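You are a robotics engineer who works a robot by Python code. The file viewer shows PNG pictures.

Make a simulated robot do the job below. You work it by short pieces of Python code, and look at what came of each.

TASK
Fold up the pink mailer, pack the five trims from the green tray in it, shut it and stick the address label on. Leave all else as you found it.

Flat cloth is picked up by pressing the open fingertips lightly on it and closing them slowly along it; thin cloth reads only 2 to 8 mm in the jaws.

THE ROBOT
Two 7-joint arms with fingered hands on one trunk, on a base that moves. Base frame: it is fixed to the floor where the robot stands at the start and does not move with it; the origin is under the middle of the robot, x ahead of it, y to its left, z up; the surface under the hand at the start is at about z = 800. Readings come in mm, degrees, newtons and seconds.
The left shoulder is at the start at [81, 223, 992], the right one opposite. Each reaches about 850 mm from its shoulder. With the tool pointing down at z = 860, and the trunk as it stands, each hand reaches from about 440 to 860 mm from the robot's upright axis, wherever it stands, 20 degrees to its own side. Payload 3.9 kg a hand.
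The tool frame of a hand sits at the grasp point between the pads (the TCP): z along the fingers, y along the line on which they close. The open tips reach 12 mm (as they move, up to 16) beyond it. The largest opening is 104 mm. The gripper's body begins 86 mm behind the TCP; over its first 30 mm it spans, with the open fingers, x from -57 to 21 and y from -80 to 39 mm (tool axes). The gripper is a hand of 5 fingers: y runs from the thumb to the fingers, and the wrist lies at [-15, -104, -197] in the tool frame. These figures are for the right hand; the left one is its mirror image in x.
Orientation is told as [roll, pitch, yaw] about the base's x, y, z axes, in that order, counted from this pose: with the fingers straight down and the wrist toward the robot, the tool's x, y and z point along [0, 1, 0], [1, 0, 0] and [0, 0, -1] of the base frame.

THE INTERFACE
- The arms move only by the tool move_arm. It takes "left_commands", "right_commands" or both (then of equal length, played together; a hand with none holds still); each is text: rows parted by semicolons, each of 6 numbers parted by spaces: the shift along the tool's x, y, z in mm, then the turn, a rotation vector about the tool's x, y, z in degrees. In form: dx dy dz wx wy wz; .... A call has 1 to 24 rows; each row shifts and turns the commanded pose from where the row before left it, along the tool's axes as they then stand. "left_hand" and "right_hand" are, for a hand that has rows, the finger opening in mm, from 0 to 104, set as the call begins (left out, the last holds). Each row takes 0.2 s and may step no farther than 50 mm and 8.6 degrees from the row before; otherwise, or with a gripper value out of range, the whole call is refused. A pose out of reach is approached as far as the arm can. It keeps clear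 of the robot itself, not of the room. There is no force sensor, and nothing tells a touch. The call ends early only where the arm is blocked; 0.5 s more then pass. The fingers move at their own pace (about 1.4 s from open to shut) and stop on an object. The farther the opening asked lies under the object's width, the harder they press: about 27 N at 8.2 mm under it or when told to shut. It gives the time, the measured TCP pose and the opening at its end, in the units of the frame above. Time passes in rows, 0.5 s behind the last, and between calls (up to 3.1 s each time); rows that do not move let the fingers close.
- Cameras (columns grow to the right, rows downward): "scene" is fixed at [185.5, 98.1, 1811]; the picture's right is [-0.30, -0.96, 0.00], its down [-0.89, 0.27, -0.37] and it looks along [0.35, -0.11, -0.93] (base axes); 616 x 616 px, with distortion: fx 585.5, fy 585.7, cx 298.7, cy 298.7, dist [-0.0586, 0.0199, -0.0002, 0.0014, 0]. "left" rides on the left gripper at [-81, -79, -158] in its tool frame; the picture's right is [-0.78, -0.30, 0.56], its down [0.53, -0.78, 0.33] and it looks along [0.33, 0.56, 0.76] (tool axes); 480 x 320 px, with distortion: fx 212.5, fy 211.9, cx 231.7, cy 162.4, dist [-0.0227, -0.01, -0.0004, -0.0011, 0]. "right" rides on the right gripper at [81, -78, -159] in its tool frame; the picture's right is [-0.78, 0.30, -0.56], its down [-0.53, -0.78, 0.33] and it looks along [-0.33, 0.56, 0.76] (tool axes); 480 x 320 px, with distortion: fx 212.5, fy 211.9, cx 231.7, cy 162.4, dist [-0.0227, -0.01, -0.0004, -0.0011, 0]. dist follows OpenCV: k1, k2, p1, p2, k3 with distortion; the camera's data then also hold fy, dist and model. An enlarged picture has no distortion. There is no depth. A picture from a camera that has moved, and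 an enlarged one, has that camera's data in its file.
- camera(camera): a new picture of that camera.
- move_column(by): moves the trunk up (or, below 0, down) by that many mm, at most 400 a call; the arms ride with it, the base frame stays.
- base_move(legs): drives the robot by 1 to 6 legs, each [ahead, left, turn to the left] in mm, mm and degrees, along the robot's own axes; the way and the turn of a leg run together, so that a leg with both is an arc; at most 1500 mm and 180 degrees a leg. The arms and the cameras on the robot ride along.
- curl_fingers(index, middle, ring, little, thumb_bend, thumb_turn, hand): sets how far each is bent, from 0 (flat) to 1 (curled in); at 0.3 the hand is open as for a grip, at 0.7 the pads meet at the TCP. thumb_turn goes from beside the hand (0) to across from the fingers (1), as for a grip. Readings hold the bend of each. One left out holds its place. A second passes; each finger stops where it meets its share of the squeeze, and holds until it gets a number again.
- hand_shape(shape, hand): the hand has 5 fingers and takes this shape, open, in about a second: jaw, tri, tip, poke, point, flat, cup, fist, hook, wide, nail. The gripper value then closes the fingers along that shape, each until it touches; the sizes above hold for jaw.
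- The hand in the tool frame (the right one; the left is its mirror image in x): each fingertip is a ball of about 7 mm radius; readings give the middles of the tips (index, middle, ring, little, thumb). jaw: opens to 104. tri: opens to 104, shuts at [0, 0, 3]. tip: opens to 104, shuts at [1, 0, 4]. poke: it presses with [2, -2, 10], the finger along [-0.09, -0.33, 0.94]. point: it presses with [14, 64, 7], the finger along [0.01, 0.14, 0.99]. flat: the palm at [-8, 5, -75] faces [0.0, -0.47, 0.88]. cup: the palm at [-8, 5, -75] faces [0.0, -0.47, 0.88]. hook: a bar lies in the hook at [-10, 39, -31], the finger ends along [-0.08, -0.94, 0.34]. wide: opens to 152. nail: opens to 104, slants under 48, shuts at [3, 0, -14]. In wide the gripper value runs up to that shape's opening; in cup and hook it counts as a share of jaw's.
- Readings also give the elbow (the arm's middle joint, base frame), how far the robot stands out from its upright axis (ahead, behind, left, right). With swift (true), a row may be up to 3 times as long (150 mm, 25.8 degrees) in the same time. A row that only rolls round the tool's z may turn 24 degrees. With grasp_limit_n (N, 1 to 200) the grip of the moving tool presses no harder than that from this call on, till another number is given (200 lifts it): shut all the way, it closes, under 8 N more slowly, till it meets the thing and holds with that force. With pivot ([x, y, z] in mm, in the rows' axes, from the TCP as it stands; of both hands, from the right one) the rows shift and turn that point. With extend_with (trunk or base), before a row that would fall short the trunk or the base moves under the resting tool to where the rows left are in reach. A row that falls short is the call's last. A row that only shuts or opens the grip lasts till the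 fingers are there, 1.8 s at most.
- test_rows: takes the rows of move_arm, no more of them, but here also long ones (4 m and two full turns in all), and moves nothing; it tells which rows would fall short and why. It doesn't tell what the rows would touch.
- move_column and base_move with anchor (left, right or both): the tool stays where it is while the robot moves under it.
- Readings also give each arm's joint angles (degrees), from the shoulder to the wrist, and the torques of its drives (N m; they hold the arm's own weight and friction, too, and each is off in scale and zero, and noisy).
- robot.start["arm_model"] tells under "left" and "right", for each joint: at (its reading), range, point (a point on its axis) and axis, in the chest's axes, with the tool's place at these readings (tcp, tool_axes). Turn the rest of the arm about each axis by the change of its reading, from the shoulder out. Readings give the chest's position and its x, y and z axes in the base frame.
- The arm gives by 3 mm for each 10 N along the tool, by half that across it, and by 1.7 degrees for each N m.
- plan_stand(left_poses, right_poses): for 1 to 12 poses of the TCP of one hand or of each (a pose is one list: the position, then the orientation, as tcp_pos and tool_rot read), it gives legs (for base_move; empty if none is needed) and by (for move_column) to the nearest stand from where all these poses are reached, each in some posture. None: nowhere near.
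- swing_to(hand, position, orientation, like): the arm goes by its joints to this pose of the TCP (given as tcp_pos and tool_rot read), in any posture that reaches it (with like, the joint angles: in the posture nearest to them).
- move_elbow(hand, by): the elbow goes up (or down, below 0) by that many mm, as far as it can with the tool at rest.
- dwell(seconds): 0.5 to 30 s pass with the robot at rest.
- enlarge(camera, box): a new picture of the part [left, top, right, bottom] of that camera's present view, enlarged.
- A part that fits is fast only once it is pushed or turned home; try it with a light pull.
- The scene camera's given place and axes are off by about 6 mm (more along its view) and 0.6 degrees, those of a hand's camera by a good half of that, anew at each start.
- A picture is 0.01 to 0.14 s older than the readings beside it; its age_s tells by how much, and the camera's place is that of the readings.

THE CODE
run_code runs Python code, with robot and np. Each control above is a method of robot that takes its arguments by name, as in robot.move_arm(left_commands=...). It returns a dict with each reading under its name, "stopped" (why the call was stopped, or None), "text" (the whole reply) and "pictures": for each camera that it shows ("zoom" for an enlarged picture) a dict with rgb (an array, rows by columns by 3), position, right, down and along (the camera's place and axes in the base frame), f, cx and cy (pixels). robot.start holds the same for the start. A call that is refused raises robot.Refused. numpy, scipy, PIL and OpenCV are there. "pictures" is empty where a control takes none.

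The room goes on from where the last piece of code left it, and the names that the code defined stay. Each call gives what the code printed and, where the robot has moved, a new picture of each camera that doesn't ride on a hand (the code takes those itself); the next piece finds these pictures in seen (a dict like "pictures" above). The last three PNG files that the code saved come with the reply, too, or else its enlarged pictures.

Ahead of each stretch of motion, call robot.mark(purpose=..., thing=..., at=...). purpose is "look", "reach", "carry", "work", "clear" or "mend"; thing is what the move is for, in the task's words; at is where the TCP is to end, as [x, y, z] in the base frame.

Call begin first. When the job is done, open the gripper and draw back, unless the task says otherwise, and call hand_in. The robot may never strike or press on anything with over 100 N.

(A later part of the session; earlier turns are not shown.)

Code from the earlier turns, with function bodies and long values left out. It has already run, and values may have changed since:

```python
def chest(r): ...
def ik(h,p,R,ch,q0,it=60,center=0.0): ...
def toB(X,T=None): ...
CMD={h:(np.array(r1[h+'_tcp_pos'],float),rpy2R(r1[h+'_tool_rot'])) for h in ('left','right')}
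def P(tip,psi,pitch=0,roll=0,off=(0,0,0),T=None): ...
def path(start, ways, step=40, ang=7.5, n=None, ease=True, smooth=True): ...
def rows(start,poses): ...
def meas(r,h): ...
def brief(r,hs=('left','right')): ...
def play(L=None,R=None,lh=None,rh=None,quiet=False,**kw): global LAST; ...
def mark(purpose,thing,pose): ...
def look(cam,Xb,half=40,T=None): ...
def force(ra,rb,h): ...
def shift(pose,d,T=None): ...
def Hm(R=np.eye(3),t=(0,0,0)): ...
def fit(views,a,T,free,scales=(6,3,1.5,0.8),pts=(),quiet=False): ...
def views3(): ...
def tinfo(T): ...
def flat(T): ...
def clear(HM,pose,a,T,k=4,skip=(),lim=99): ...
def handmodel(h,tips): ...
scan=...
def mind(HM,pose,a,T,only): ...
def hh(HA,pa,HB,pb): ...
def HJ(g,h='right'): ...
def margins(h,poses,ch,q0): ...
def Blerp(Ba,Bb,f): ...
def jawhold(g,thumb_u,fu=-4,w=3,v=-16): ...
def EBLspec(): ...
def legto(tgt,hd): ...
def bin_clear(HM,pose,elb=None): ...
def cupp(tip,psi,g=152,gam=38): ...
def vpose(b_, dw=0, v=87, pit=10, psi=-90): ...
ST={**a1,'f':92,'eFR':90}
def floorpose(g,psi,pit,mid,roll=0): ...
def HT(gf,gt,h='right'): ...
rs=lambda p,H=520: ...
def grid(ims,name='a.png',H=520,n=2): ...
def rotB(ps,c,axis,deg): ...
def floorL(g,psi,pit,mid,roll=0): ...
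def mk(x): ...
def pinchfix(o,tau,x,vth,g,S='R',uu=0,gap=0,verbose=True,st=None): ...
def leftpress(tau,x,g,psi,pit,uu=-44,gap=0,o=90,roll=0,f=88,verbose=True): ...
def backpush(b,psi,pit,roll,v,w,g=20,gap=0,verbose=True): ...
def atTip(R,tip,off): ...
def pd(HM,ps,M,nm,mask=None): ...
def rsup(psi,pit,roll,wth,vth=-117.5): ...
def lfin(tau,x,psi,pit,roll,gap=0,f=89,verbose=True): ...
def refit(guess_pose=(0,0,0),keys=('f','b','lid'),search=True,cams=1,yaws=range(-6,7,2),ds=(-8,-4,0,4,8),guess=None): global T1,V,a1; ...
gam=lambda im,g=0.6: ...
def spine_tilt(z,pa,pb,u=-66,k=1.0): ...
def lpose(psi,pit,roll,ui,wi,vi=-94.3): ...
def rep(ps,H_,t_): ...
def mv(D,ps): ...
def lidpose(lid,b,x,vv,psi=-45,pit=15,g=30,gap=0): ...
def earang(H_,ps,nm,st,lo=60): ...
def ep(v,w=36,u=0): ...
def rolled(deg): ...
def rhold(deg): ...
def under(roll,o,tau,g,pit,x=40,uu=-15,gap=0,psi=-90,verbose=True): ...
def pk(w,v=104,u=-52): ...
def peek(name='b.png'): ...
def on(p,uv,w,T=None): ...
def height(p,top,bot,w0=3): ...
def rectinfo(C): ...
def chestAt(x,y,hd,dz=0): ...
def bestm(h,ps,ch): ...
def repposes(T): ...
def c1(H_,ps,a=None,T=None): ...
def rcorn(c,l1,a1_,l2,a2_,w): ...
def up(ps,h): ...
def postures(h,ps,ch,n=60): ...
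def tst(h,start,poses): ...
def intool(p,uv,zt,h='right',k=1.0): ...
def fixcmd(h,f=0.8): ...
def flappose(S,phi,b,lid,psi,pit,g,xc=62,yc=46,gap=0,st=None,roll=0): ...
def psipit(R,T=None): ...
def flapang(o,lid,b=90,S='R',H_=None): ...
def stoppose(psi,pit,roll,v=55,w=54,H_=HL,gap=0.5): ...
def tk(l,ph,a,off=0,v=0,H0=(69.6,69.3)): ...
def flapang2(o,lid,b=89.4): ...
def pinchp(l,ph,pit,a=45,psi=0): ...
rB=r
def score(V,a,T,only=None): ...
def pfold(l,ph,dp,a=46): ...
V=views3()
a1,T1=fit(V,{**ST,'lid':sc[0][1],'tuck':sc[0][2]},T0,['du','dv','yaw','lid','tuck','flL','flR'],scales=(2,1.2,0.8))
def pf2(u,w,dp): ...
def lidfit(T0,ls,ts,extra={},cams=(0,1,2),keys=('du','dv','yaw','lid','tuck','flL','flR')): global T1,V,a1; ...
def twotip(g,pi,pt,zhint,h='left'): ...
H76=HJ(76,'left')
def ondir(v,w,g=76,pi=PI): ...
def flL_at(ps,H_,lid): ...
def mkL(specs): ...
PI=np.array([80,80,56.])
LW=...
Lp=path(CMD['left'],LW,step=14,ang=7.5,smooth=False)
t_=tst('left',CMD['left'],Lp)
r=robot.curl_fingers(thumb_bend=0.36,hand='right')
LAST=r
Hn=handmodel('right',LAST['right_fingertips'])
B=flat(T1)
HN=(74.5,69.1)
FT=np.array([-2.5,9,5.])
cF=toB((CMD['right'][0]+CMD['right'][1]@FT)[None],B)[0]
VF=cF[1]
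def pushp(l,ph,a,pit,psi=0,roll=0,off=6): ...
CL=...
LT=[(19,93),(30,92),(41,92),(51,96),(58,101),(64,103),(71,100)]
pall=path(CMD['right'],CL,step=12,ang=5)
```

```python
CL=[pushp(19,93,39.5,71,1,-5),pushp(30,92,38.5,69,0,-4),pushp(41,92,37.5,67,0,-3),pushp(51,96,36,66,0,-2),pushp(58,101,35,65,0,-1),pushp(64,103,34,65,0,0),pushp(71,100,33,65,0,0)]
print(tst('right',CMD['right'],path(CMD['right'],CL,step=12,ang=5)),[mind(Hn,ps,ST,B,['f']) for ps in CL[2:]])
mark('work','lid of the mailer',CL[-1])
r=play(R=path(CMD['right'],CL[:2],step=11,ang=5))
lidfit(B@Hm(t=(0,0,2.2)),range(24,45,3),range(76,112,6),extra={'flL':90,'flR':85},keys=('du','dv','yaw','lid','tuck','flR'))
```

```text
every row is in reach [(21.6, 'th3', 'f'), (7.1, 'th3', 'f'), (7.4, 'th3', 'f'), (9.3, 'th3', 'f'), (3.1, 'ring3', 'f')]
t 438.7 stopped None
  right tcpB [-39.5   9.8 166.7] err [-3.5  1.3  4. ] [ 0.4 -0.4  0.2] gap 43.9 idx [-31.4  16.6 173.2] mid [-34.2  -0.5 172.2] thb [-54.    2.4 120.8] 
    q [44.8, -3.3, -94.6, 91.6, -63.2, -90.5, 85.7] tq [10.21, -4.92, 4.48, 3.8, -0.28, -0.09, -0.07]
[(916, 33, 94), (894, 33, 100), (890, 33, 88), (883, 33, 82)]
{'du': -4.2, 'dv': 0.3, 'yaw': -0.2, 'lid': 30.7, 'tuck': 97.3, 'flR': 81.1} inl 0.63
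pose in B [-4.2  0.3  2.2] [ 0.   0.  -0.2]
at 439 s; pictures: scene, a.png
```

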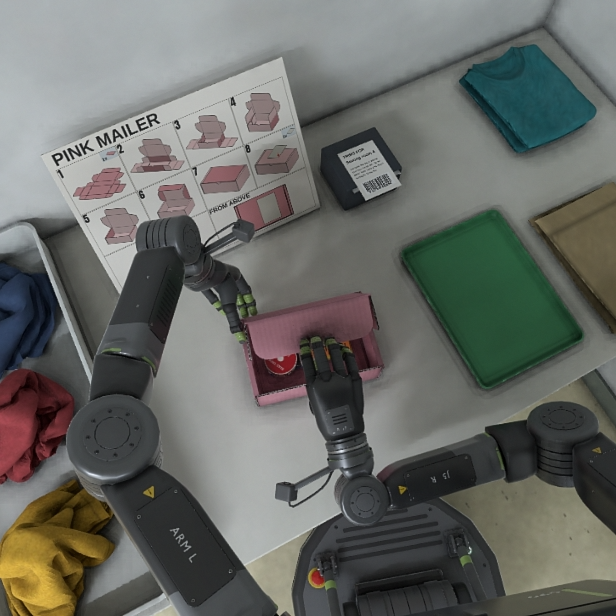

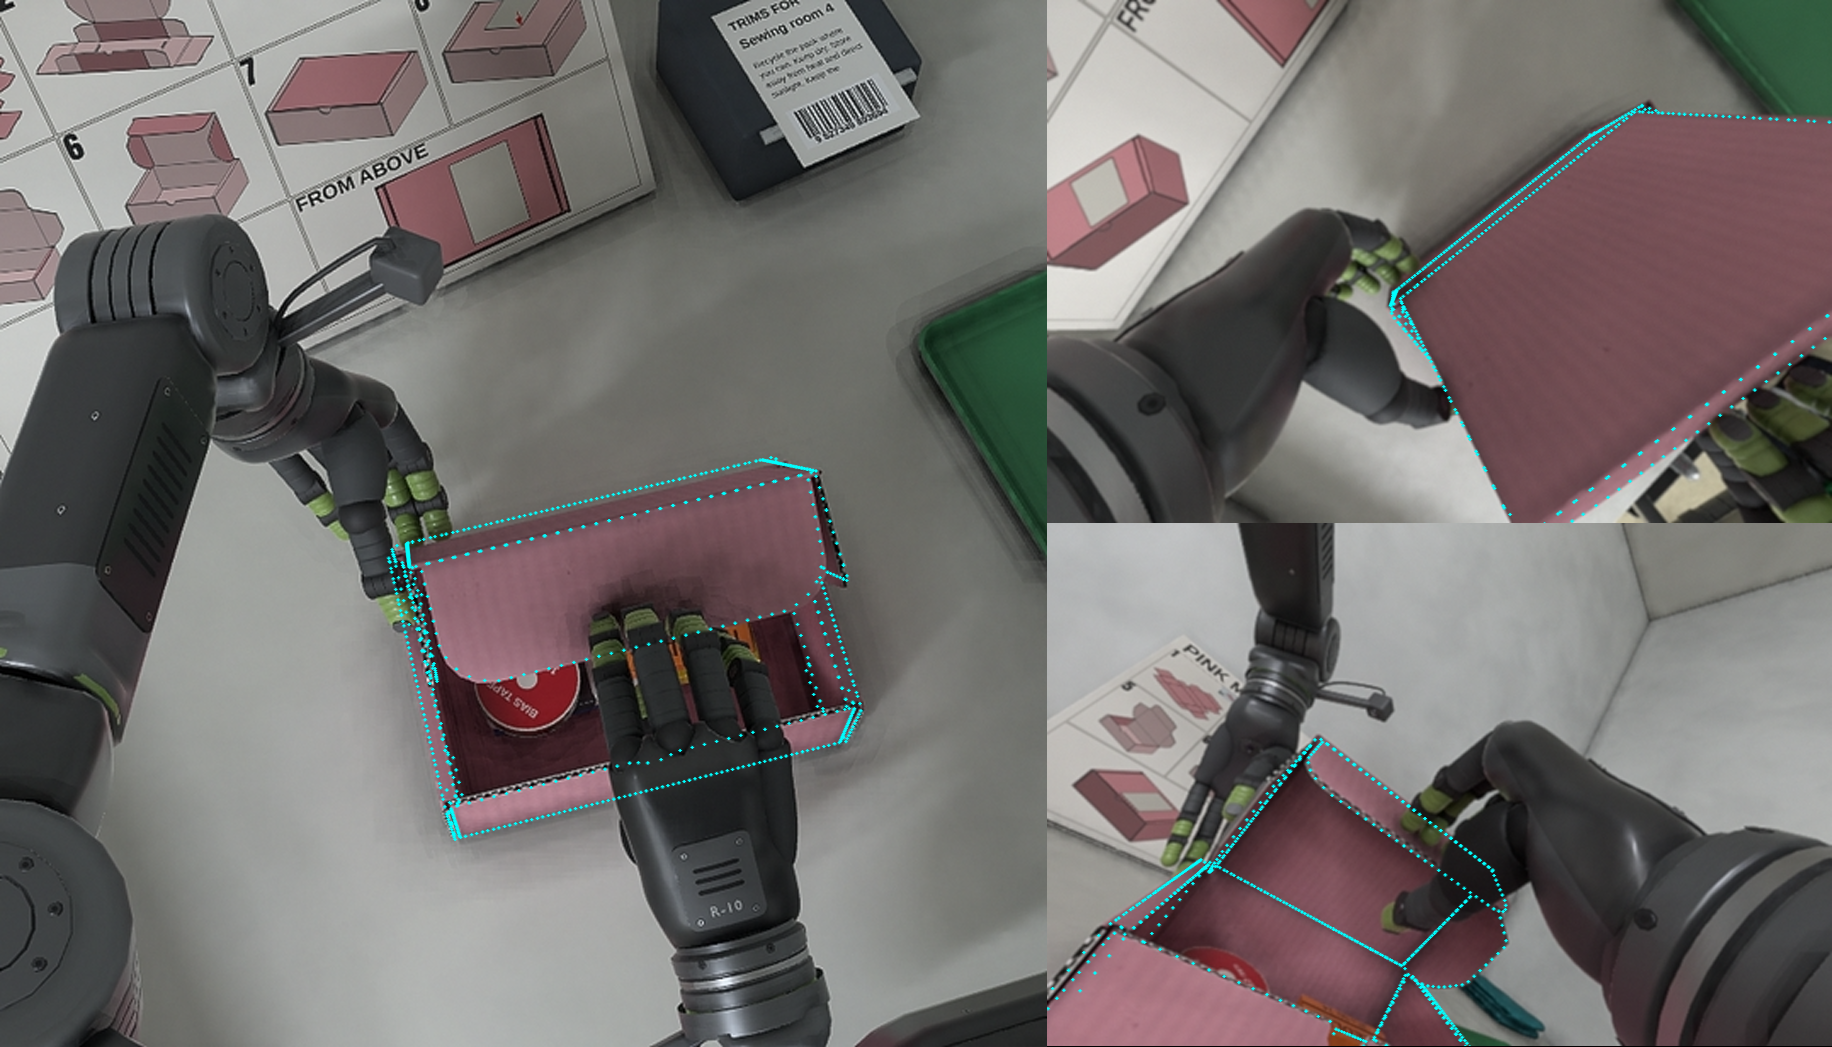

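```python
a1,T1=fit(V,{**a1,'b':87,'lid':29},T1,['du','dv','yaw','b','lid','tuck','flR'],scales=(1.2,0.8));tinfo(T1)
zs=[look('right',[45,-100,75],40),look('right',[45,100,75],40),look('scene',[10,-102,100],50),look('left',[45,-100,80],45)]
grid([z['rgb'] for z in zs],'g2.png',520,2)
```

```text
{'du': 2.5, 'dv': -0.2, 'yaw': 0.2, 'b': 88.2, 'lid': 27.3, 'tuck': 98.4, 'flR': 81.7} inl 0.63
pose in B [-1.7  0.   2.2] [0. 0. 0.]
at 439 s; pictures: g2.png
```

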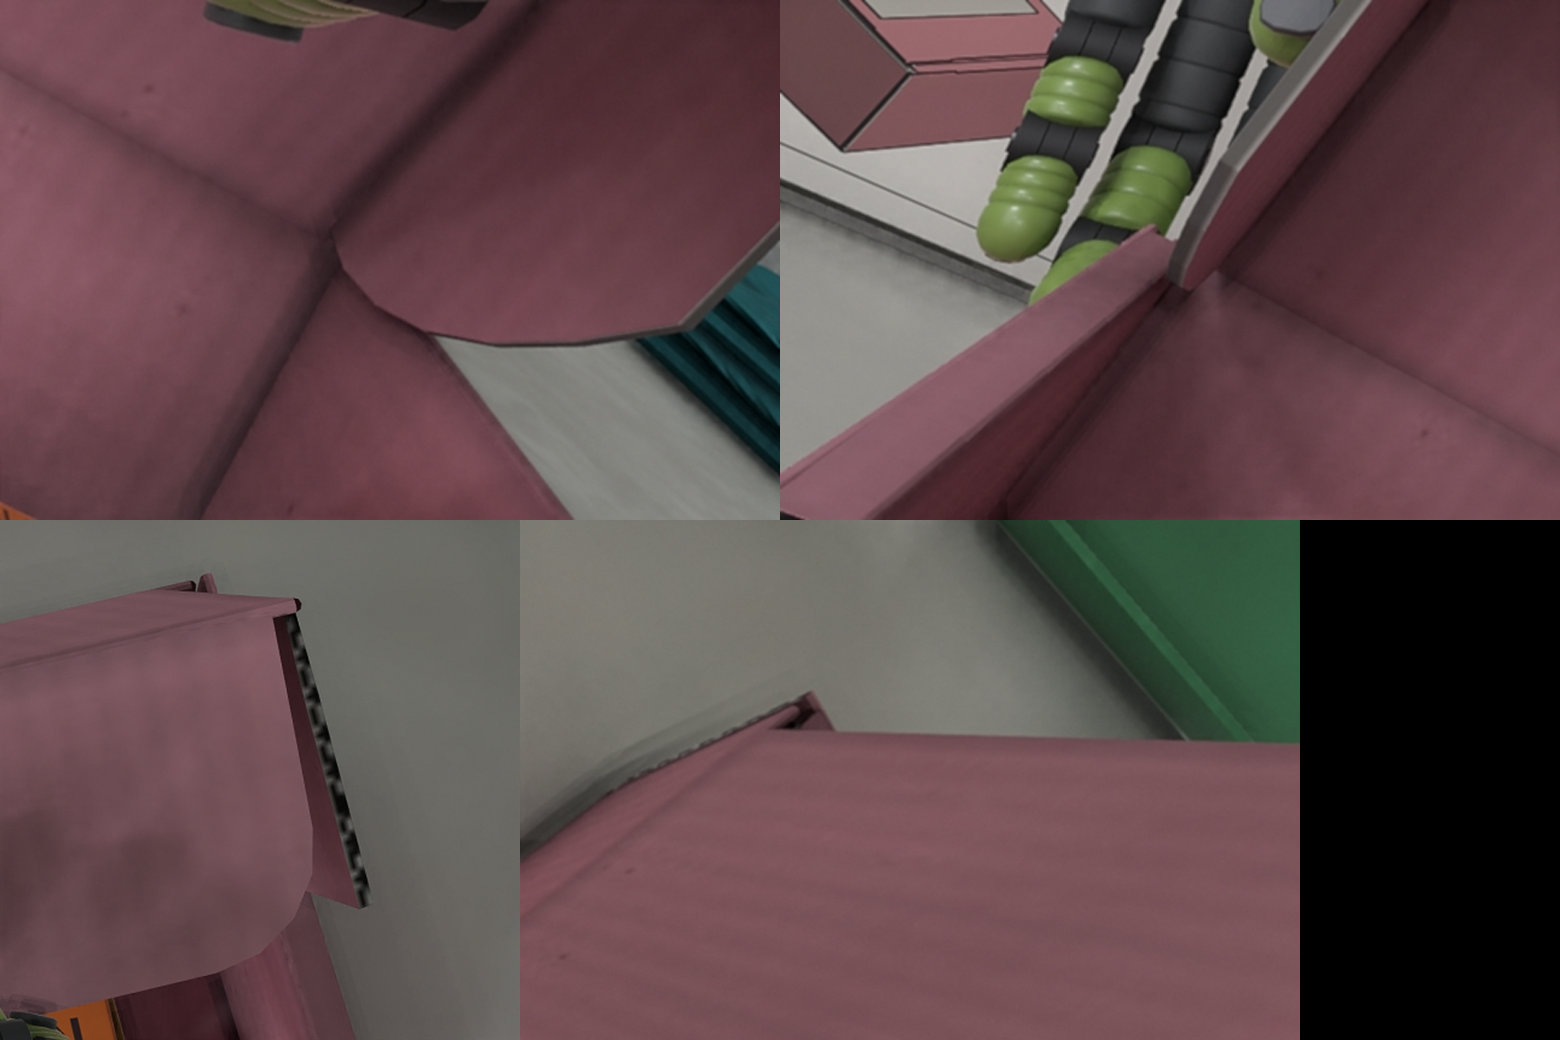

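```python
Hn=handmodel('right',LAST['right_fingertips']);print(LAST['right_fingertips'])
print(clear(Hn,meas(LAST,'right'),a1,flat(T1),3));print(clear(Hn,CMD['right'],a1,flat(T1),3))
a2,T2=fit(V[2:],a1,T1,['du','dv','dw','lid','tuck','flR'],scales=(1.5,0.8));print(clear(Hn,meas(LAST,'right'),a2,T2@Hm(t=(0,0,0)),3))
a3,T3=fit(V[:1],a1,T1,['du','dv','yaw','b','lid','tuck','flR'],scales=(1.2,0.8));tinfo(T3)
print(clear(H76,meas(LAST,'left'),{**a1,'flL':90},flat(T1),4),LAST['left_fingertips'])
print(force(rB,LAST,'left'))
```

```text
[[6.4, 9.3, 5.2], [-10.6, 6.4, 3.2], [-28.8, 4.4, -0.4], [-42.2, 0.8, -11.7], [-4.5, -48.4, 2.7]]
[(2.9, 'idx3', 'tuck', 'out', (45, 16)), (3.7, 'mid3', 'tuck', 'out', (48, 0)), (6.4, 'ring3', 'tuck', 'out', (51, -18))]
[(-2.5, 'idx3', 'tuck', 'out', (44, 15)), (-1.5, 'mid3', 'tuck', 'out', (47, -1)), (1.4, 'ring3', 'tuck', 'out', (50, -19))]
{'du': -0.6, 'dv': 0.7, 'dw': 0.4, 'lid': 27.6, 'tuck': 99.3, 'flR': 81.2} inl 0.72
[(1.3, 'idx3', 'tuck', 'out', (45, 15)), (2.2, 'mid3', 'tuck', 'out', (48, -1)), (4.9, 'ring3', 'tuck', 'out', (51, -19))]
{'du': -1.6, 'dv': -0.1, 'yaw': -0.5, 'b': 89.0, 'lid': 25.3, 'tuck': 93.0, 'flR': 82.4} inl 0.78
pose in B [-3.4 -0.1  2.2] [ 0.   0.  -0.5]
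[(-0.4, 'th3', 'flL', 'out', (24, -64)), (1.5, 'th2', 'flL', 'out', (1, -77)), (1.5, 'th2', 'lid', 'in', (77, 109)), (1.5, 'th3', 'lid', 'in', (77, 109))] [[-6.1, 45.0, 3.5], [10.6, 45.3, 4.6], [27.3, 45.7, 0.4], [43.4, 45.9, -12.6], [0.2, -47.6, 1.6]]
[-3.1 -0.6 -2.3]
at 439 s; pictures: none, as the robot has not moved
```

```python
B=flat(T1);ST.update(b=88.2,lid=27.3,tuck=97,flR=82);HN=(71.1,69.3)
cF=toB((CMD['right'][0]+CMD['right'][1]@FT)[None],B)[0];print(cF,tk(25.5,97,45,6,0,HN))
nx=pushp(36,95,44,68,0,-3,off=5.5);print(toB((nx[0]+nx[1]@FT)[None],B))
rA=LAST
r=play(R=path(CMD['right'],[nx],n=3))
print(force(rA,r,'right'))
lidfit(B@Hm(t=(0,0,2.2)),range(24,48,3),range(82,116,6),keys=('du','dv','yaw','b','lid','tuck','flR'))
zs=[look('right',[45,-100,75],40),look('right',[45,100,75],40),look('scene',[0,-102,100],50)]
grid([z['rgb'] for z in zs],'g3.png',440,3)
```

```text
[-26.4   6.4 169.5] [-27.6   0.  170.8]
[[-44.2   6.5 152.7]]
t 440.6 stopped None
  right tcpB [-52.5   9.9 146.1] err [-0.2  1.3  0. ] [-0.  -0.2 -0.5] gap 44.5 idx [-45.7  16.7 150.3] mid [-47.   -0.5 150.6] thb [-68.6   1.6  98.4] 
    q [39.5, -3.3, -93.2, 91.0, -67.2, -89.4, 85.7] tq [10.79, -6.32, 4.35, 5.47, -1.18, 0.04, 0.02]
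[ 3.3 -0.2 -3.6]
[(667, 30, 100), (666, 30, 106), (665, 30, 94), (665, 30, 88)]
{'du': -2.1, 'dv': -3.3, 'yaw': 0.6, 'b': 88.0, 'lid': 29.1, 'tuck': 104.9, 'flR': 105.6} inl 0.54
pose in B [-2.1 -3.3  2.2] [0.  0.  0.6]
at 441 s; pictures: scene, a.png, g3.png
```

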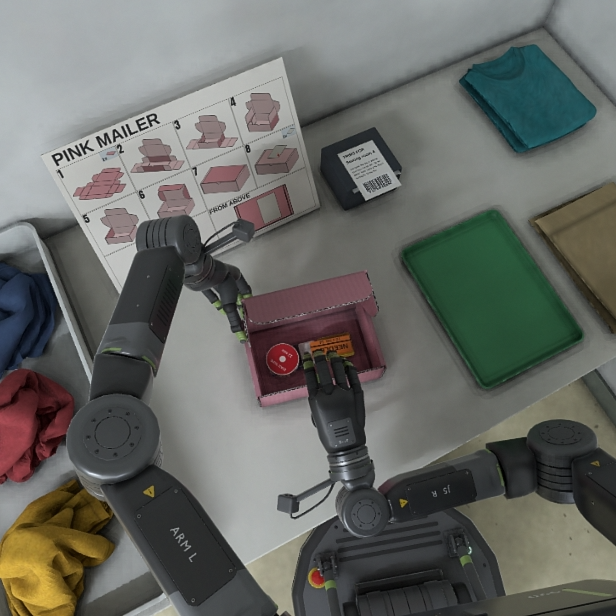

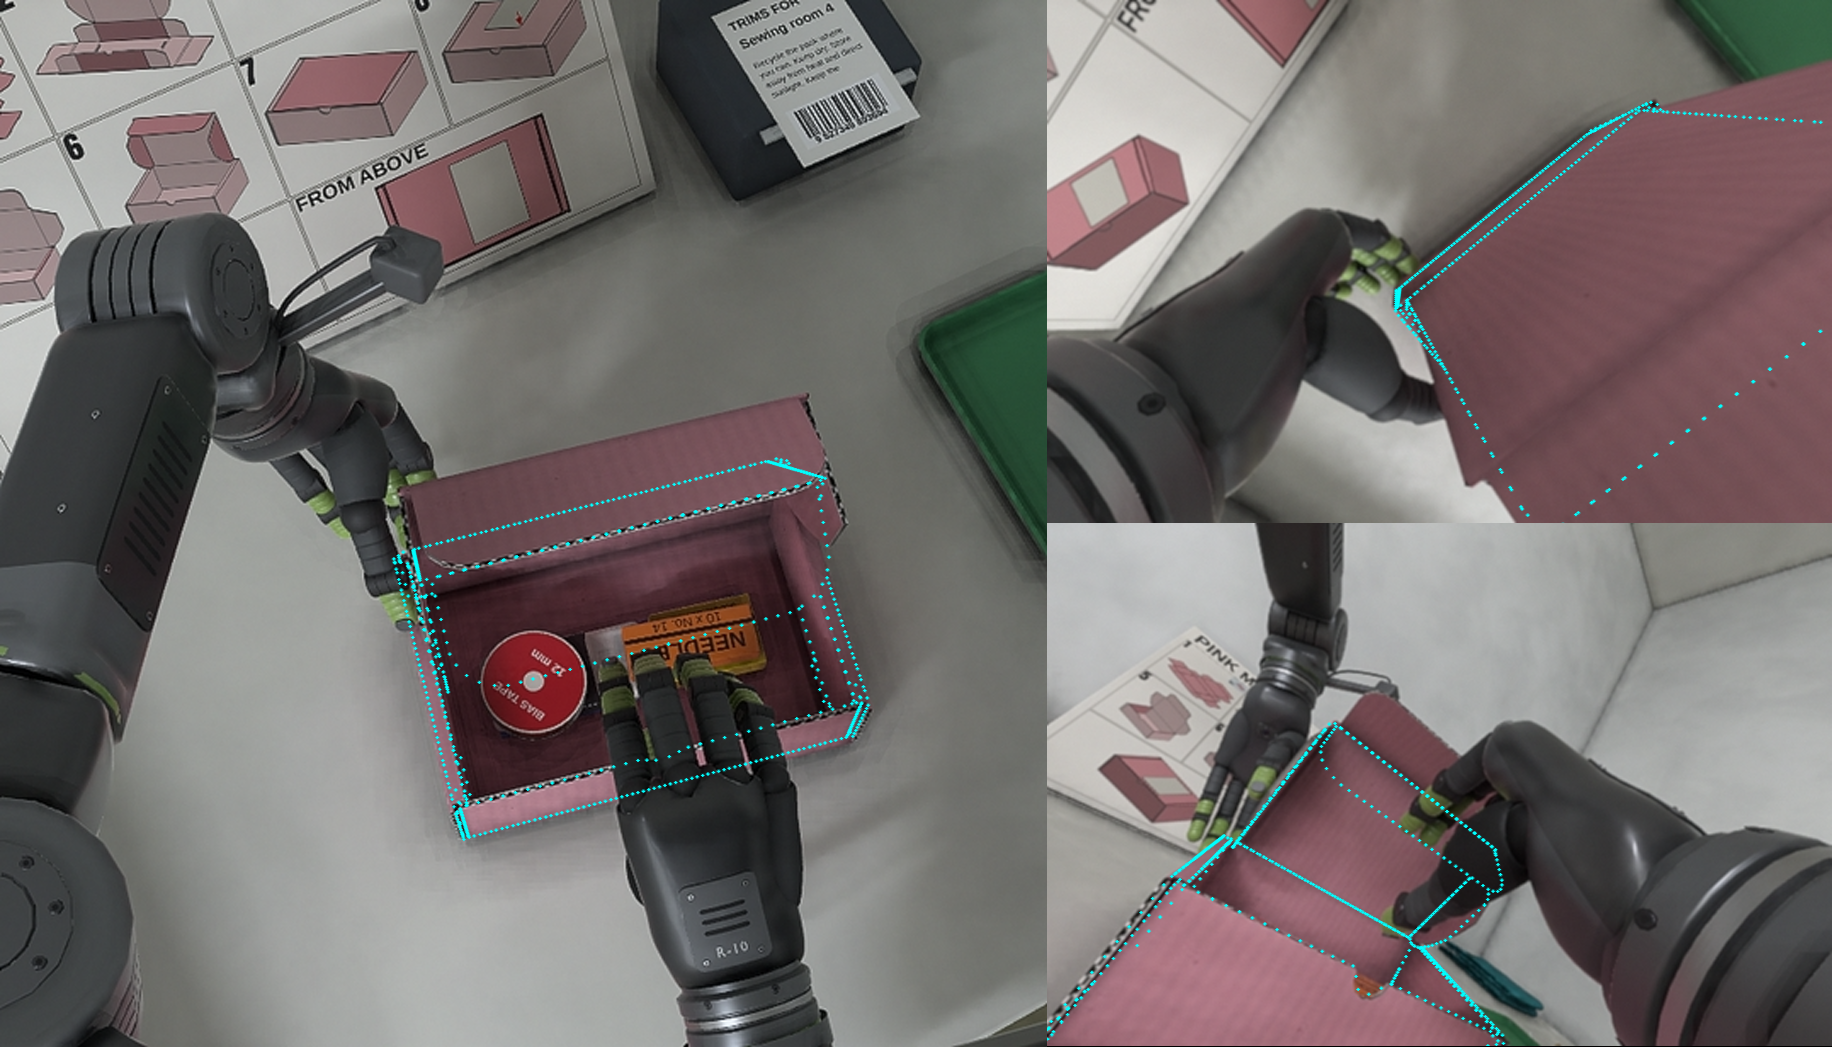

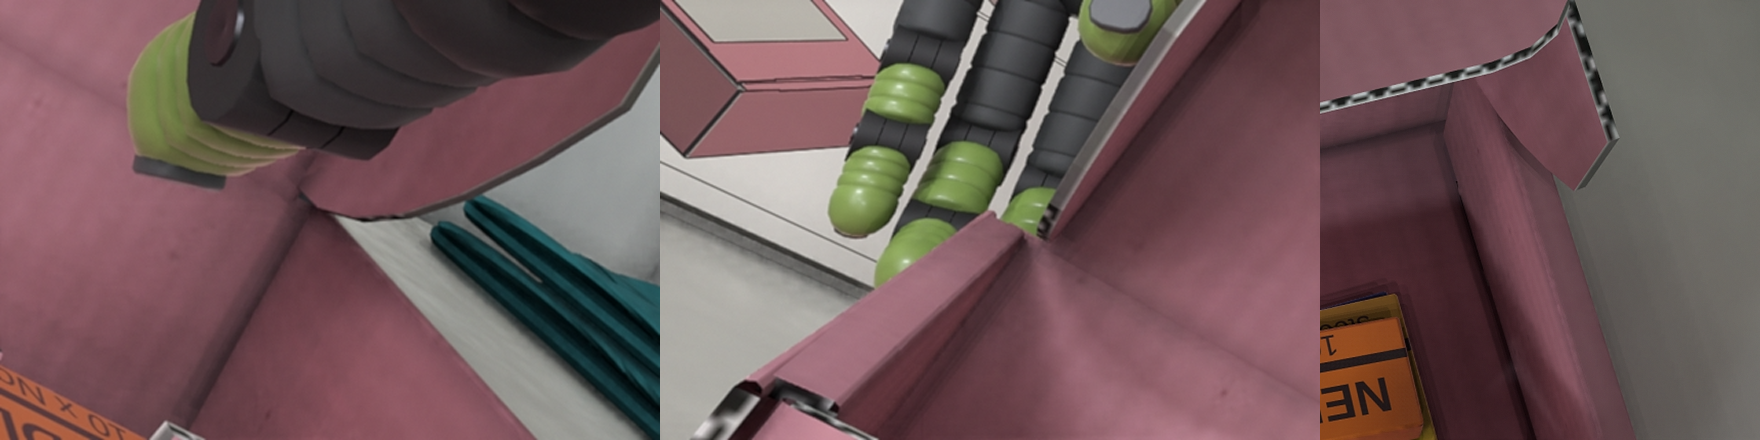

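```python
lidfit(T1,range(3,24,3),range(40,76,6),extra={'flR':82,'flL':88},keys=('du','dv','yaw','b','lid','tuck','flR'))
print(scan(V,a1,T1,'flR',np.arange(66,96,1.),3),scan(V[:1],a1,T1,'flR',np.arange(66,96,1.),3),scan(V[2:],a1,T1,'flR',np.arange(66,96,1.),3),scan(V[2:],a1,T1,'flL',np.arange(70,104,1.),3))
a3,T3=fit(V[:1],a1,T1,['du','dv','yaw','b','lid','tuck','flR'],scales=(1.2,0.8));tinfo(T3)
print(clear(H76,meas(LAST,'left'),{**a1,'flL':88},flat(T1),5))
```

```text
[(976, 12, 52), (953, 9, 58), (952, 9, 64), (950, 12, 46)]
{'du': -1.6, 'dv': -0.2, 'yaw': -0.6, 'b': 84.4, 'lid': 15.6, 'tuck': 52.7, 'flR': 79.2} inl 0.6
pose in B [-3.7 -3.5  2.2] [0. 0. 0.]
[(626, np.float64(80.0)), (626, np.float64(79.0)), (625, np.float64(78.0))] [(384, np.float64(86.0)), (384, np.float64(82.0)), (384, np.float64(81.0))] [(192, np.float64(79.0)), (192, np.float64(78.0)), (192, np.float64(77.0))] [(199, np.float64(90.0)), (196, np.float64(92.0)), (196, np.float64(89.0))]
{'du': -0.1, 'dv': 0.3, 'yaw': 0.1, 'b': 85.9, 'lid': 13.3, 'tuck': 53.3, 'flR': 80.3} inl 0.81
pose in B [-3.8 -3.1  2.2] [0.  0.  0.1]
[(1.4, 'th3', 'flL', 'out', (41, -56)), (3.2, 'thenar', 'flL', 'out', (-6, -82)), (3.2, 'thenar', 'lid', 'out', (82, 113)), (3.9, 'th2', 'flL', 'out', (22, -75)), (4.8, 'th2', 'lid', 'out', (81, 113))]
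at 441 s; pictures: a.png
```

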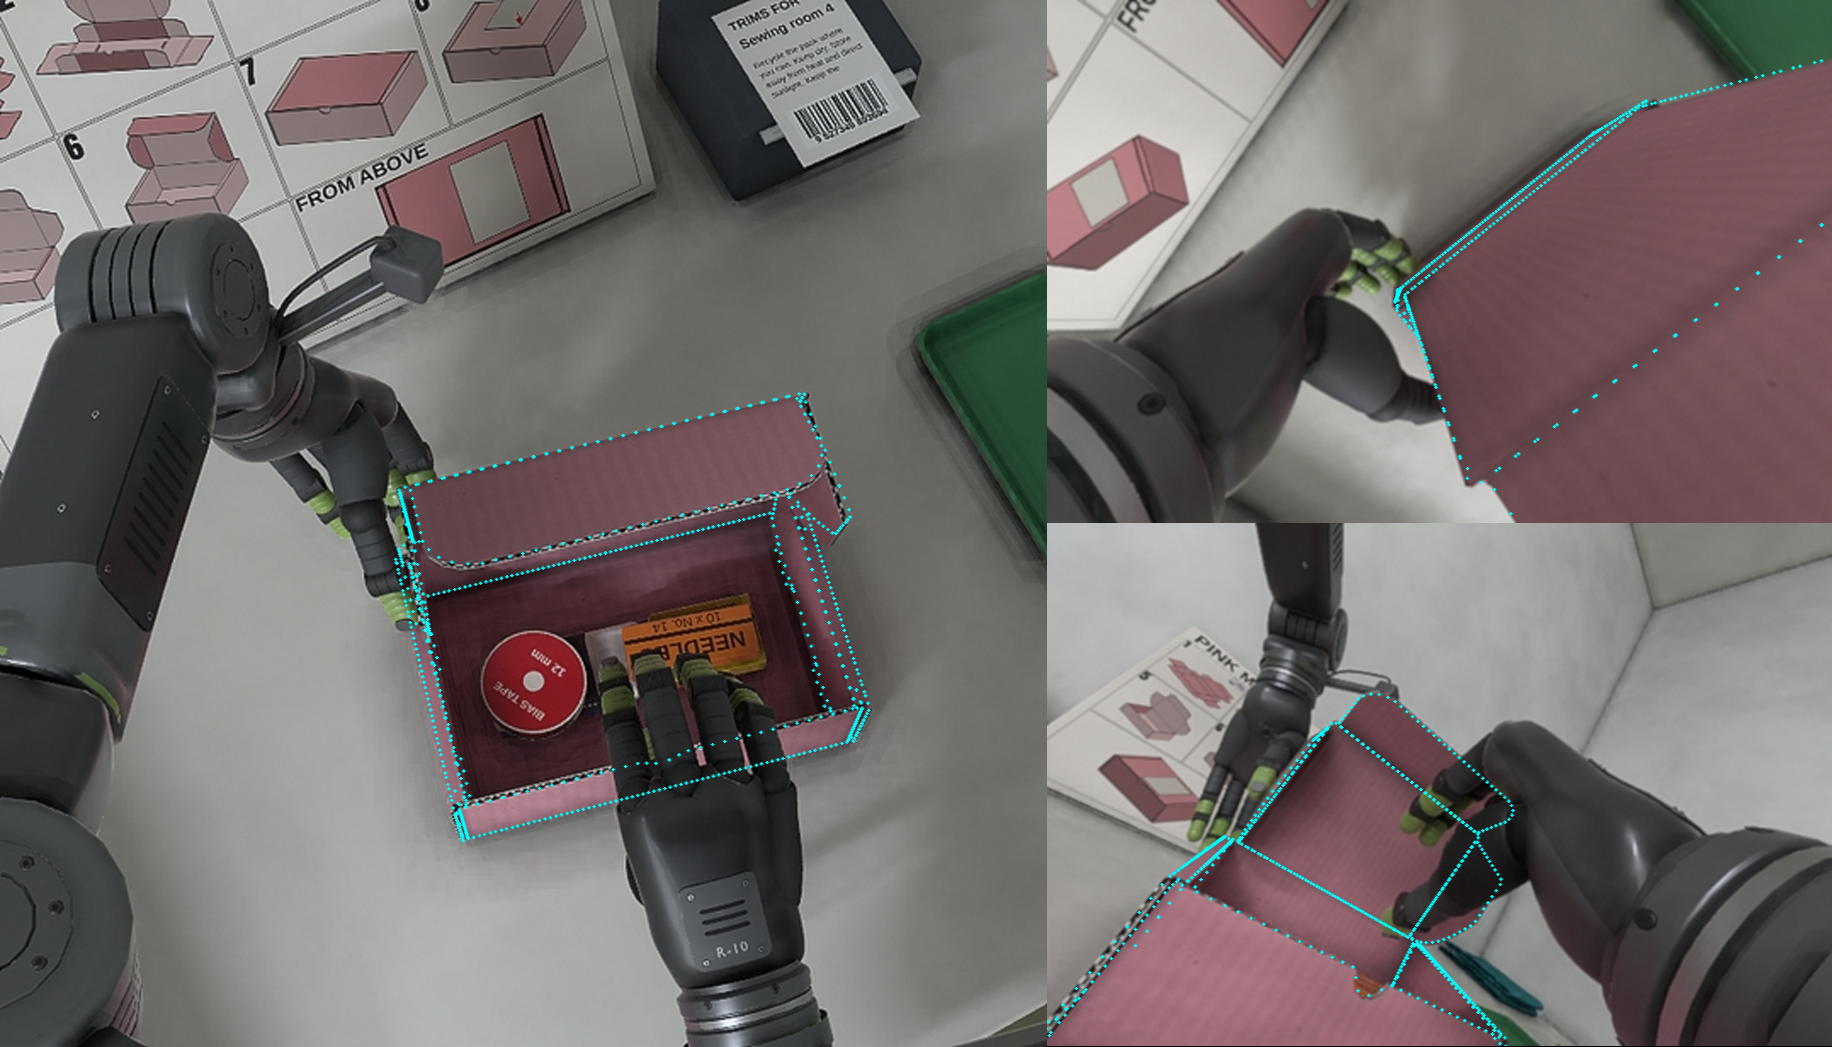

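```python
B=flat(T3);ST.update(b=85.5,lid=14.2,tuck=53,flR=80,flL=88);HN=(69+68.3*np.cos(np.radians(85.5)),69.1);L0=9.7
def lidpt(l,X,Y,v,H0=None):
    H0=HN if H0 is None else H0;s,c=np.sin(np.radians(l)),np.cos(np.radians(l));return np.array([H0[0]-Y*s-X*c,v,H0[1]+Y*c-X*s])
def liddir(l,X,Y,v): return lidpt(l,X,Y,v,(0,0))
ch=chest(LAST);qR=np.array(LAST['right_joint angles'],float);qL=np.array(LAST['left_joint angles'],float)
gR=60;H60=HJ(gR,'right')
for zh in [(0.1,-0.55,0.83),(0.27,-0.47,0.84),(0.42,-0.38,0.82)]:
    pt=lidpt(L0,36,95,-104.6);pi=tk(L0,60,20,7,-60,HN)
    d=pi-pt;pi[1]=pt[1]+np.sqrt((gR+14.9)**2-d[0]**2-d[2]**2)
    ps,dd=twotip(gR,pi,pt,liddir(L0,*zh),'right')
    seq=[rotB(ps,(HN[0],0,HN[1]),(0,1,0),-(l-L0)) for l in (L0,25,40,52,62)]
    print(zh,round(dd,1),pi.round(),psipit(ps[1]),psipit(seq[-1][1]),margins('right',seq,ch,qR))
    print('  ',clear(H60,ps,{**ST,'tuck':60,'flR':91},B,6))
    print('  ',[mind(H60,s,ST,B,['sR','oR','f']) for s in seq[2:]],[round(toB(H60[0]@s[1].T+s[0],B)[:,2].min()) for s in seq])
    q=qR
    for s in seq: q,e,m,pts=ik('right',*s,ch,q,center=0.3)
    print('  ',q.round())
```

```text
(0.1, -0.55, 0.83) 0.3 [ 36. -58. 214.] (np.float64(81.9), 49.8, 11.9) (np.float64(79.6), 41.5, -39.8) [45, 49, 50, 49, 48]
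   [(-0.4, 'idx3', 'tuck', 'out', (20, -58)), (0.5, 'th3', 'flR', 'out', (35, 94)), (1.7, 'mid3', 'tuck', 'out', (3, -60)), (2.3, 'mid3', 'lid', 'out', (143, -60)), (11.6, 'ring3', 'lid', 'out', (140, -65)), (11.6, 'ring3', 'tuck', 'out', (-12, -65))]
   [(41.1, 'th3', 'sR'), (21.6, 'th3', 'sR'), (4.3, 'th3', 'sR')] [156, 140, 118, 99, 62]
   [ 31.  25. -46.  86. -47.  50.  48.]
(0.27, -0.47, 0.84) 0.3 [ 36. -58. 214.] (np.float64(-269.4), 48.9, 18.6) (np.float64(-269.3), 41.1, -33.7) [39, 45, 48, 49, 49]
   [(-0.4, 'idx3', 'tuck', 'out', (20, -58)), (-0.2, 'mid3', 'tuck', 'out', (3, -57)), (0.4, 'mid3', 'lid', 'out', (141, -57)), (0.5, 'th3', 'flR', 'out', (35, 94)), (9.9, 'ring3', 'lid', 'out', (136, -60)), (9.9, 'ring3', 'tuck', 'out', (-13, -60))]
   [(41.1, 'th3', 'sR'), (21.6, 'th3', 'sR'), (4.3, 'th3', 'sR')] [156, 140, 118, 99, 82]
   [ 40.  26. -53.  83. -46.  54.  57.]
(0.42, -0.38, 0.82) 0.3 [ 36. -58. 214.] (np.float64(-260.7), 48.2, 24.7) (np.float64(-260.5), 40.6, -27.0) [31, 39, 44, 47, 48]
   [(-2.1, 'mid3', 'tuck', 'out', (3, -55)), (-1.2, 'mid3', 'lid', 'in', (139, -55)), (-0.4, 'idx3', 'tuck', 'out', (20, -58)), (0.5, 'th3', 'flR', 'out', (35, 94)), (8.0, 'ring3', 'lid', 'out', (132, -55)), (8.0, 'ring3', 'tuck', 'out', (-13, -55))]
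   [(41.1, 'th3', 'sR'), (21.6, 'th3', 'sR'), (4.3, 'th3', 'sR')] [156, 140, 118, 99, 82]
   [ 48.  25. -60.  77. -44.  60.  64.]
at 441 s; pictures: none, as the robot has not moved
```

```python
pt=lidpt(L0,36,96,-104.6);pi=tk(L0,58,15,7,-60,HN);d=pi-pt;pi[1]=pt[1]+np.sqrt((gR+14.9)**2-d[0]**2-d[2]**2)
GR,dd=twotip(gR,pi,pt,liddir(L0,0.24,-0.48,0.84),'right');print(psipit(GR[1]),toB(GR[0][None],B),clear(H60,GR,{**ST,'tuck':58,'flR':91},B,5))
PRE=shift(GR,(0,-16,16))
ways=[P((-75,-45,175),20,62,0),P((-50,-125,212),55,54,8),shift(GR,(-8,-36,24)),PRE]
Rp=path(CMD['right'],ways,step=36,ang=7.5)
for ps in Rp: print(toB(ps[0][None],B)[0].round(),c1(H60,ps),hh(H60,ps,H76,CMD['left']))
SW=[rotB(GR,(HN[0],0,HN[1]),(0,1,0),-(l-L0)) for l in np.arange(15,63,5.8)]
print(len(Rp),robot.test_rows(right_commands=rows(CMD['right'],Rp+[GR]+SW))['text'][:600])
```

```text
(np.float64(86.5), 46.0, 21.1) [[ 35.1 -83.2 186.2]] [(-0.4, 'idx3', 'tuck', 'out', (15, -57)), (-0.1, 'mid3', 'lid', 'out', (138, -57)), (-0.1, 'mid3', 'tuck', 'out', (-1, -57)), (0.5, 'th3', 'flR', 'out', (35, 95)), (9.2, 'idx3', 'lid', 'in', (147, -57))]
[-54.  -0. 152.] (34.9, 'mid2', 'tuck') (122.6, 'idx3', 'th3')
[-64. -20. 162.] (36.2, 'mid2', 'tuck') (145.2, 'idx3', 'th3')
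[-72. -40. 173.] (39.6, 'mid2', 'tuck') (167.2, 'idx3', 'th3')
[-71. -58. 181.] (33.6, 'ring3', 'tuck') (181.8, 'idx3', 'th2')
[-66. -74. 188.] (27.8, 'ring3', 'tuck') (190.9, 'mid2', 'cam')
[-61. -90. 196.] (25.0, 'ring3', 'tuck') (193.7, 'mid2', 'cam')
[ -56. -106.  203.] (27.1, 'ring3', 'tuck') (197.8, 'mid2', 'cam')
[ -50. -121.  210.] (29.9, 'mid3', 'tuck') (201.7, 'mid2', 'cam')
[ -37. -124.  212.] (22.6, 'mid3', 'tuck') (193.4, 'mid2', 'cam')
[ -20. -123.  211.] (13.5, 'mid3', 'tuck') (180.6, 'mid2', 'cam')
[  -4. -122.  211.] (9.7, 'idx3', 'tuck') (168.8, 'mid2', 'cam')
[  13. -120.  211.] (10.9, 'idx3', 'tuck') (157.9, 'mid2', 'cam')
[  30. -112.  207.] (14.4, 'idx3', 'tuck') (142.0, 'mid2', 'cam')
[ 35. -99. 202.] (9.8, 'th3', 'flR') (130.2, 'mid2', 'cam')
14 every row is in reach
right fingertips at the last pose, as now bent (base frame): [[416.0, -80.0, 911.0], [429.0, -83.0, 919.0], [444.0, -89.0, 929.0], [452.0, -102.0, 940.0], [445.0, -120.0, 878.0]]
at 441 s; pictures: scene
```

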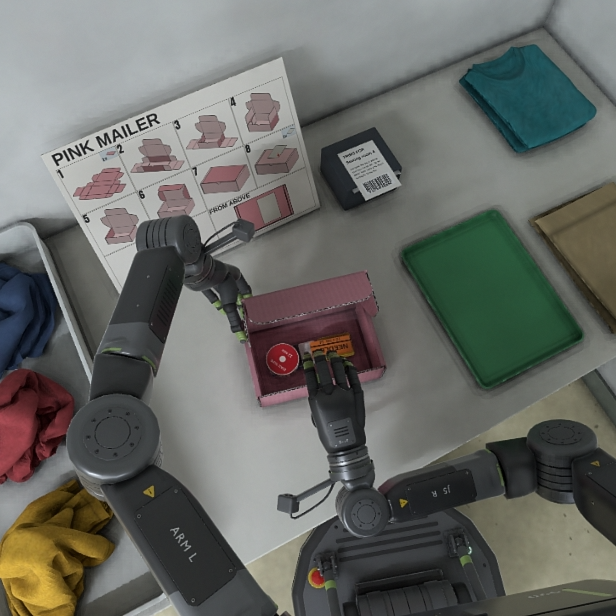

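```python
ways=[P((-75,-45,177),20,62,0),P((-50,-130,222),55,54,8),shift(GR,(-8,-38,32)),PRE]
Rp=path(CMD['right'],ways,step=36,ang=7.5)
mark('mend','lid of the mailer',GR)
r=play(R=Rp,rh=gR)
print(r['right_fingertips'],r['right_shape'])
lidfit(B@Hm(t=(0,0,2.2)),(11,14,17),(47,53,59),keys=('du','dv','yaw','lid','tuck','flR'))
```

```text
t 444.2 stopped None
  right tcpB [ 34.4 -98.7 202.6] err [-0.7  0.6  0.4] [ 0.2  0.1 -0.1] gap 60.9 idx [ 39.5 -72.2 228.7] mid [ 56.  -73.6 223.1] thb [  21.1 -119.2  174. ] 
    q [61.8, 21.6, -61.3, 63.9, -35.3, 57.8, 114.2] tq [20.0, -0.26, 6.17, 3.89, 1.1, -0.12, -0.03]
[[6.2, 36.7, 4.5], [-11.2, 37.1, 3.7], [-26.5, 37.0, -0.5], [-42.6, 39.6, -12.0], [0.8, -37.5, 3.1]] jaw
[(930, 14, 53), (916, 14, 47), (904, 14, 59), (873, 17, 47)]
{'du': 0.0, 'dv': -1.6, 'yaw': -0.2, 'lid': 13.6, 'tuck': 52.7, 'flR': 87.3} inl 0.59
pose in B [ 0.  -1.6  2.2] [ 0.   0.  -0.2]
at 444 s; pictures: scene, a.png
```

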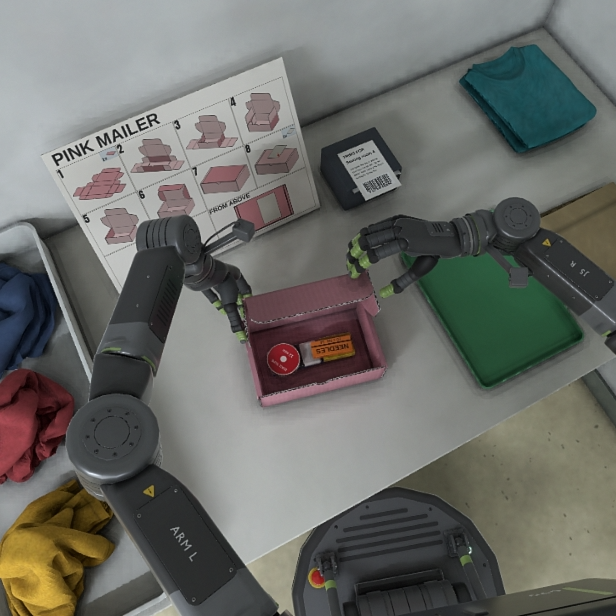

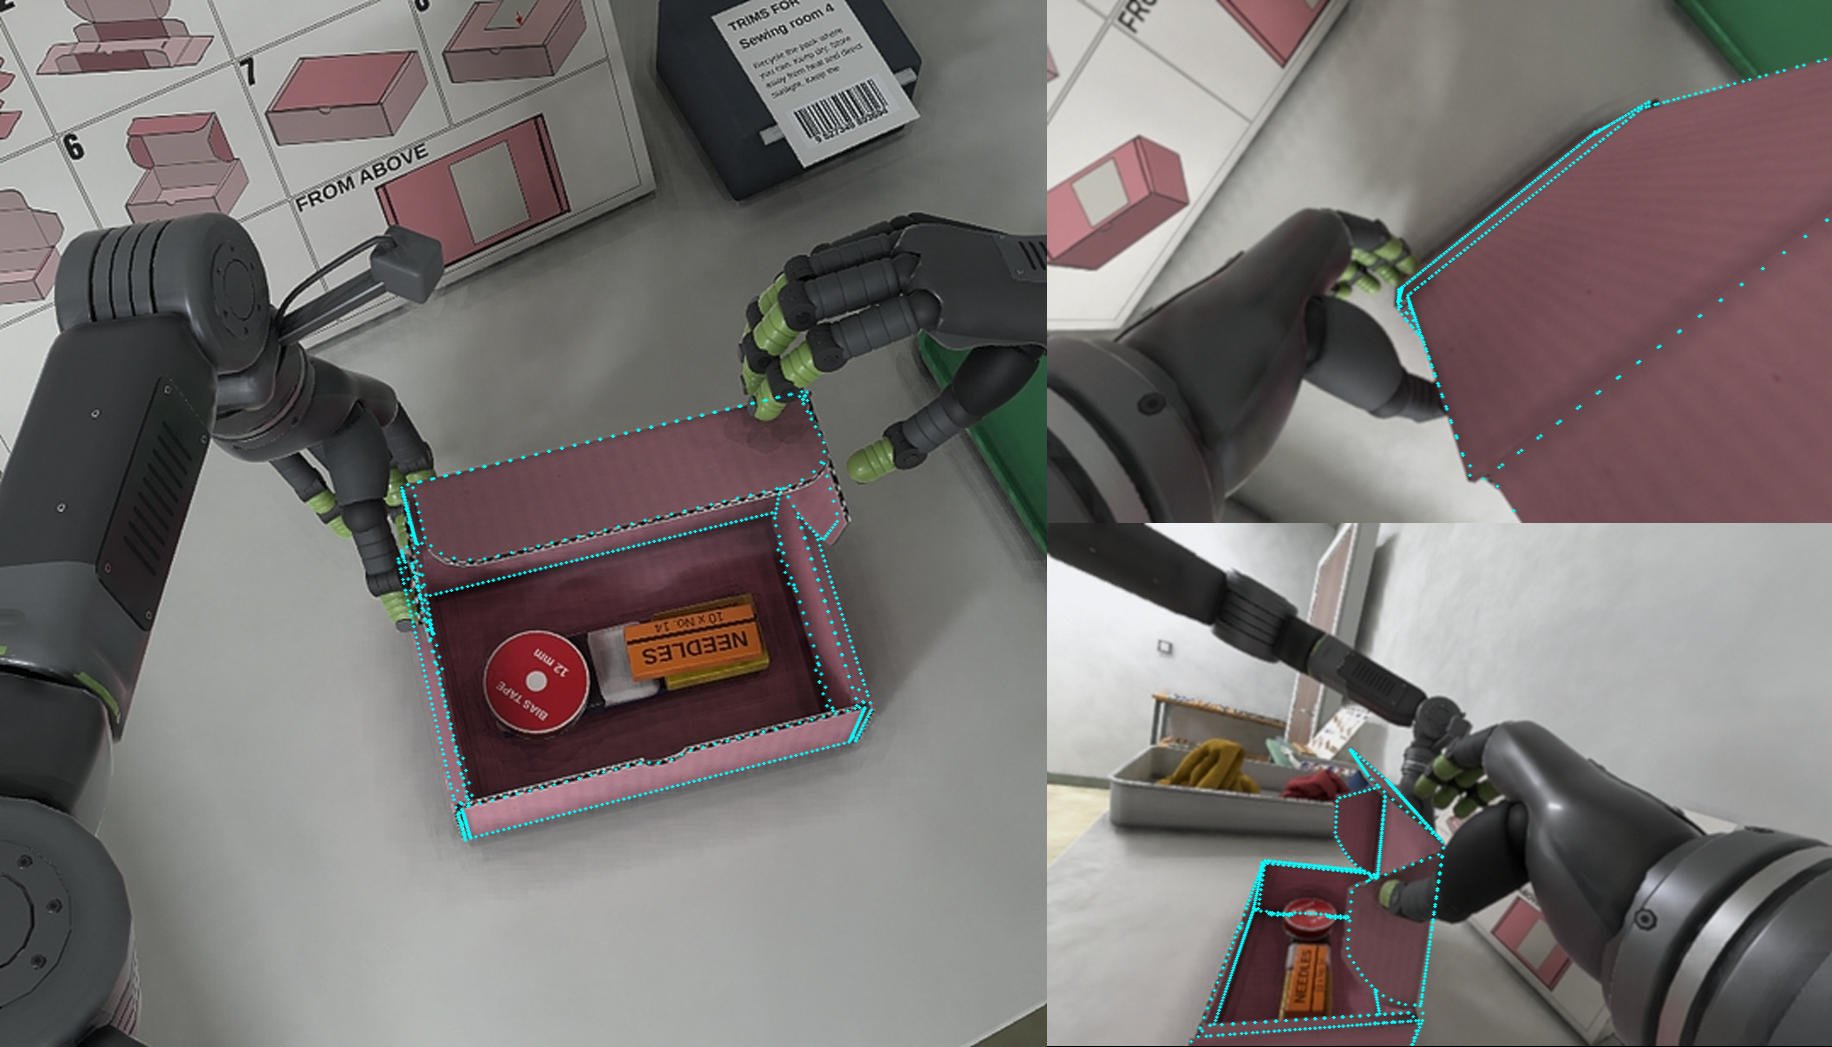

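```python
Bold=B;B=flat(T1);D=B@np.linalg.inv(Bold);GR=mv(D,GR);ST.update(lid=13.8);L0=9.3
tL=np.array(LAST['left_fingertips']);cl=CMD['left'];print(toB(tL@cl[1].T+cl[0],B).round(1));ml=meas(LAST,'left');print(toB(tL@ml[1].T+ml[0],B).round(1))
HLn=handmodel('left',tL);print(clear(HLn,cl,ST,B,3),mind(HLn,cl,ST,B,['b']))
Ii=toB(tL@cl[1].T+cl[0],B)[0];Th=toB(tL@cl[1].T+cl[0],B)[4]
cl1=shift(cl,(-2.5,106-Th[1],0));Ii1=Ii+np.array([-2.5,106-Th[1],0])
def swL(l): return rotB(cl1,Ii1,(0,1,0),-(l-L0))
def swR(l): return rotB(GR,(HN[0],0,HN[1]),(0,1,0),-(l-L0))
for l in (L0,20,30,38,42):
    a={**ST,'lid':l+4.5,'flL':90,'flR':91,'tuck':58}
    print(l,mind(HLn,swL(l),a,B,['flL']),[o for o in clear(HLn,swL(l),a,B,9) if o[1]=='th3' and o[2]=='flL'],mind(HLn,swL(l),a,B,['sL','oL']),mind(HLn,swL(l),a,B,['b']),mind(HLn,swL(l),a,B,['lid']),hh(HLn,swL(l),H60,swR(l)))
print(tst('left',cl,[cl1]+[swL(l) for l in (15,21,27,33,38,42)]))
```

```text
[[ 88.5  83.8  55.9]
 [ 88.3  99.5  49.9]
 [ 92.  116.1  47.4]
 [103.4 134.3  51.9]
 [ 25.5 109.4 116. ]]
[[ 88.   81.6  56.8]
 [ 87.8  97.2  50.8]
 [ 91.6 113.8  48.3]
 [103.  132.1  52.8]
 [ 25.  107.3 116.9]]
[(3.0, 'th3', 'flL', 'out', (40, -54)), (4.9, 'th2', 'flL', 'out', (20, -70)), (5.8, 'thenar', 'flL', 'out', (-8, -79))] (7.7, 'idx3', 'b')
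9.3 (1.1, 'th3', 'flL') [(1.1, 'th3', 'flL', 'out', (43, -54))] (12.4, 'mid3', 'oL') (5.3, 'idx3', 'b') (1.7, 'thenar', 'lid') (119.3, 'cam', 'mid2')
20 (0.8, 'thenar', 'flL') [(1.1, 'th3', 'flL', 'out', (45, -53))] (13.3, 'mid3', 'oL') (5.3, 'idx3', 'b') (0.8, 'thenar', 'lid') (117.6, 'cam', 'mid2')
30 (0.4, 'thenar', 'flL') [(1.1, 'th3', 'flL', 'out', (48, -52))] (12.5, 'th3', 'sL') (5.3, 'idx3', 'b') (0.4, 'thenar', 'lid') (116.2, 'cam', 'mid2')
38 (0.3, 'thenar', 'flL') [(1.1, 'th3', 'flL', 'out', (51, -51))] (1.0, 'th3', 'sL') (5.3, 'idx3', 'b') (0.4, 'thenar', 'lid') (115.1, 'cam', 'mid2')
42 (0.3, 'thenar', 'flL') [(1.1, 'th3', 'flL', 'out', (52, -51))] (-4.9, 'th3', 'sL') (5.3, 'idx3', 'b') (0.6, 'thenar', 'lid') (114.6, 'cam', 'mid2')
every row is in reach
at 444 s; pictures: scene
```

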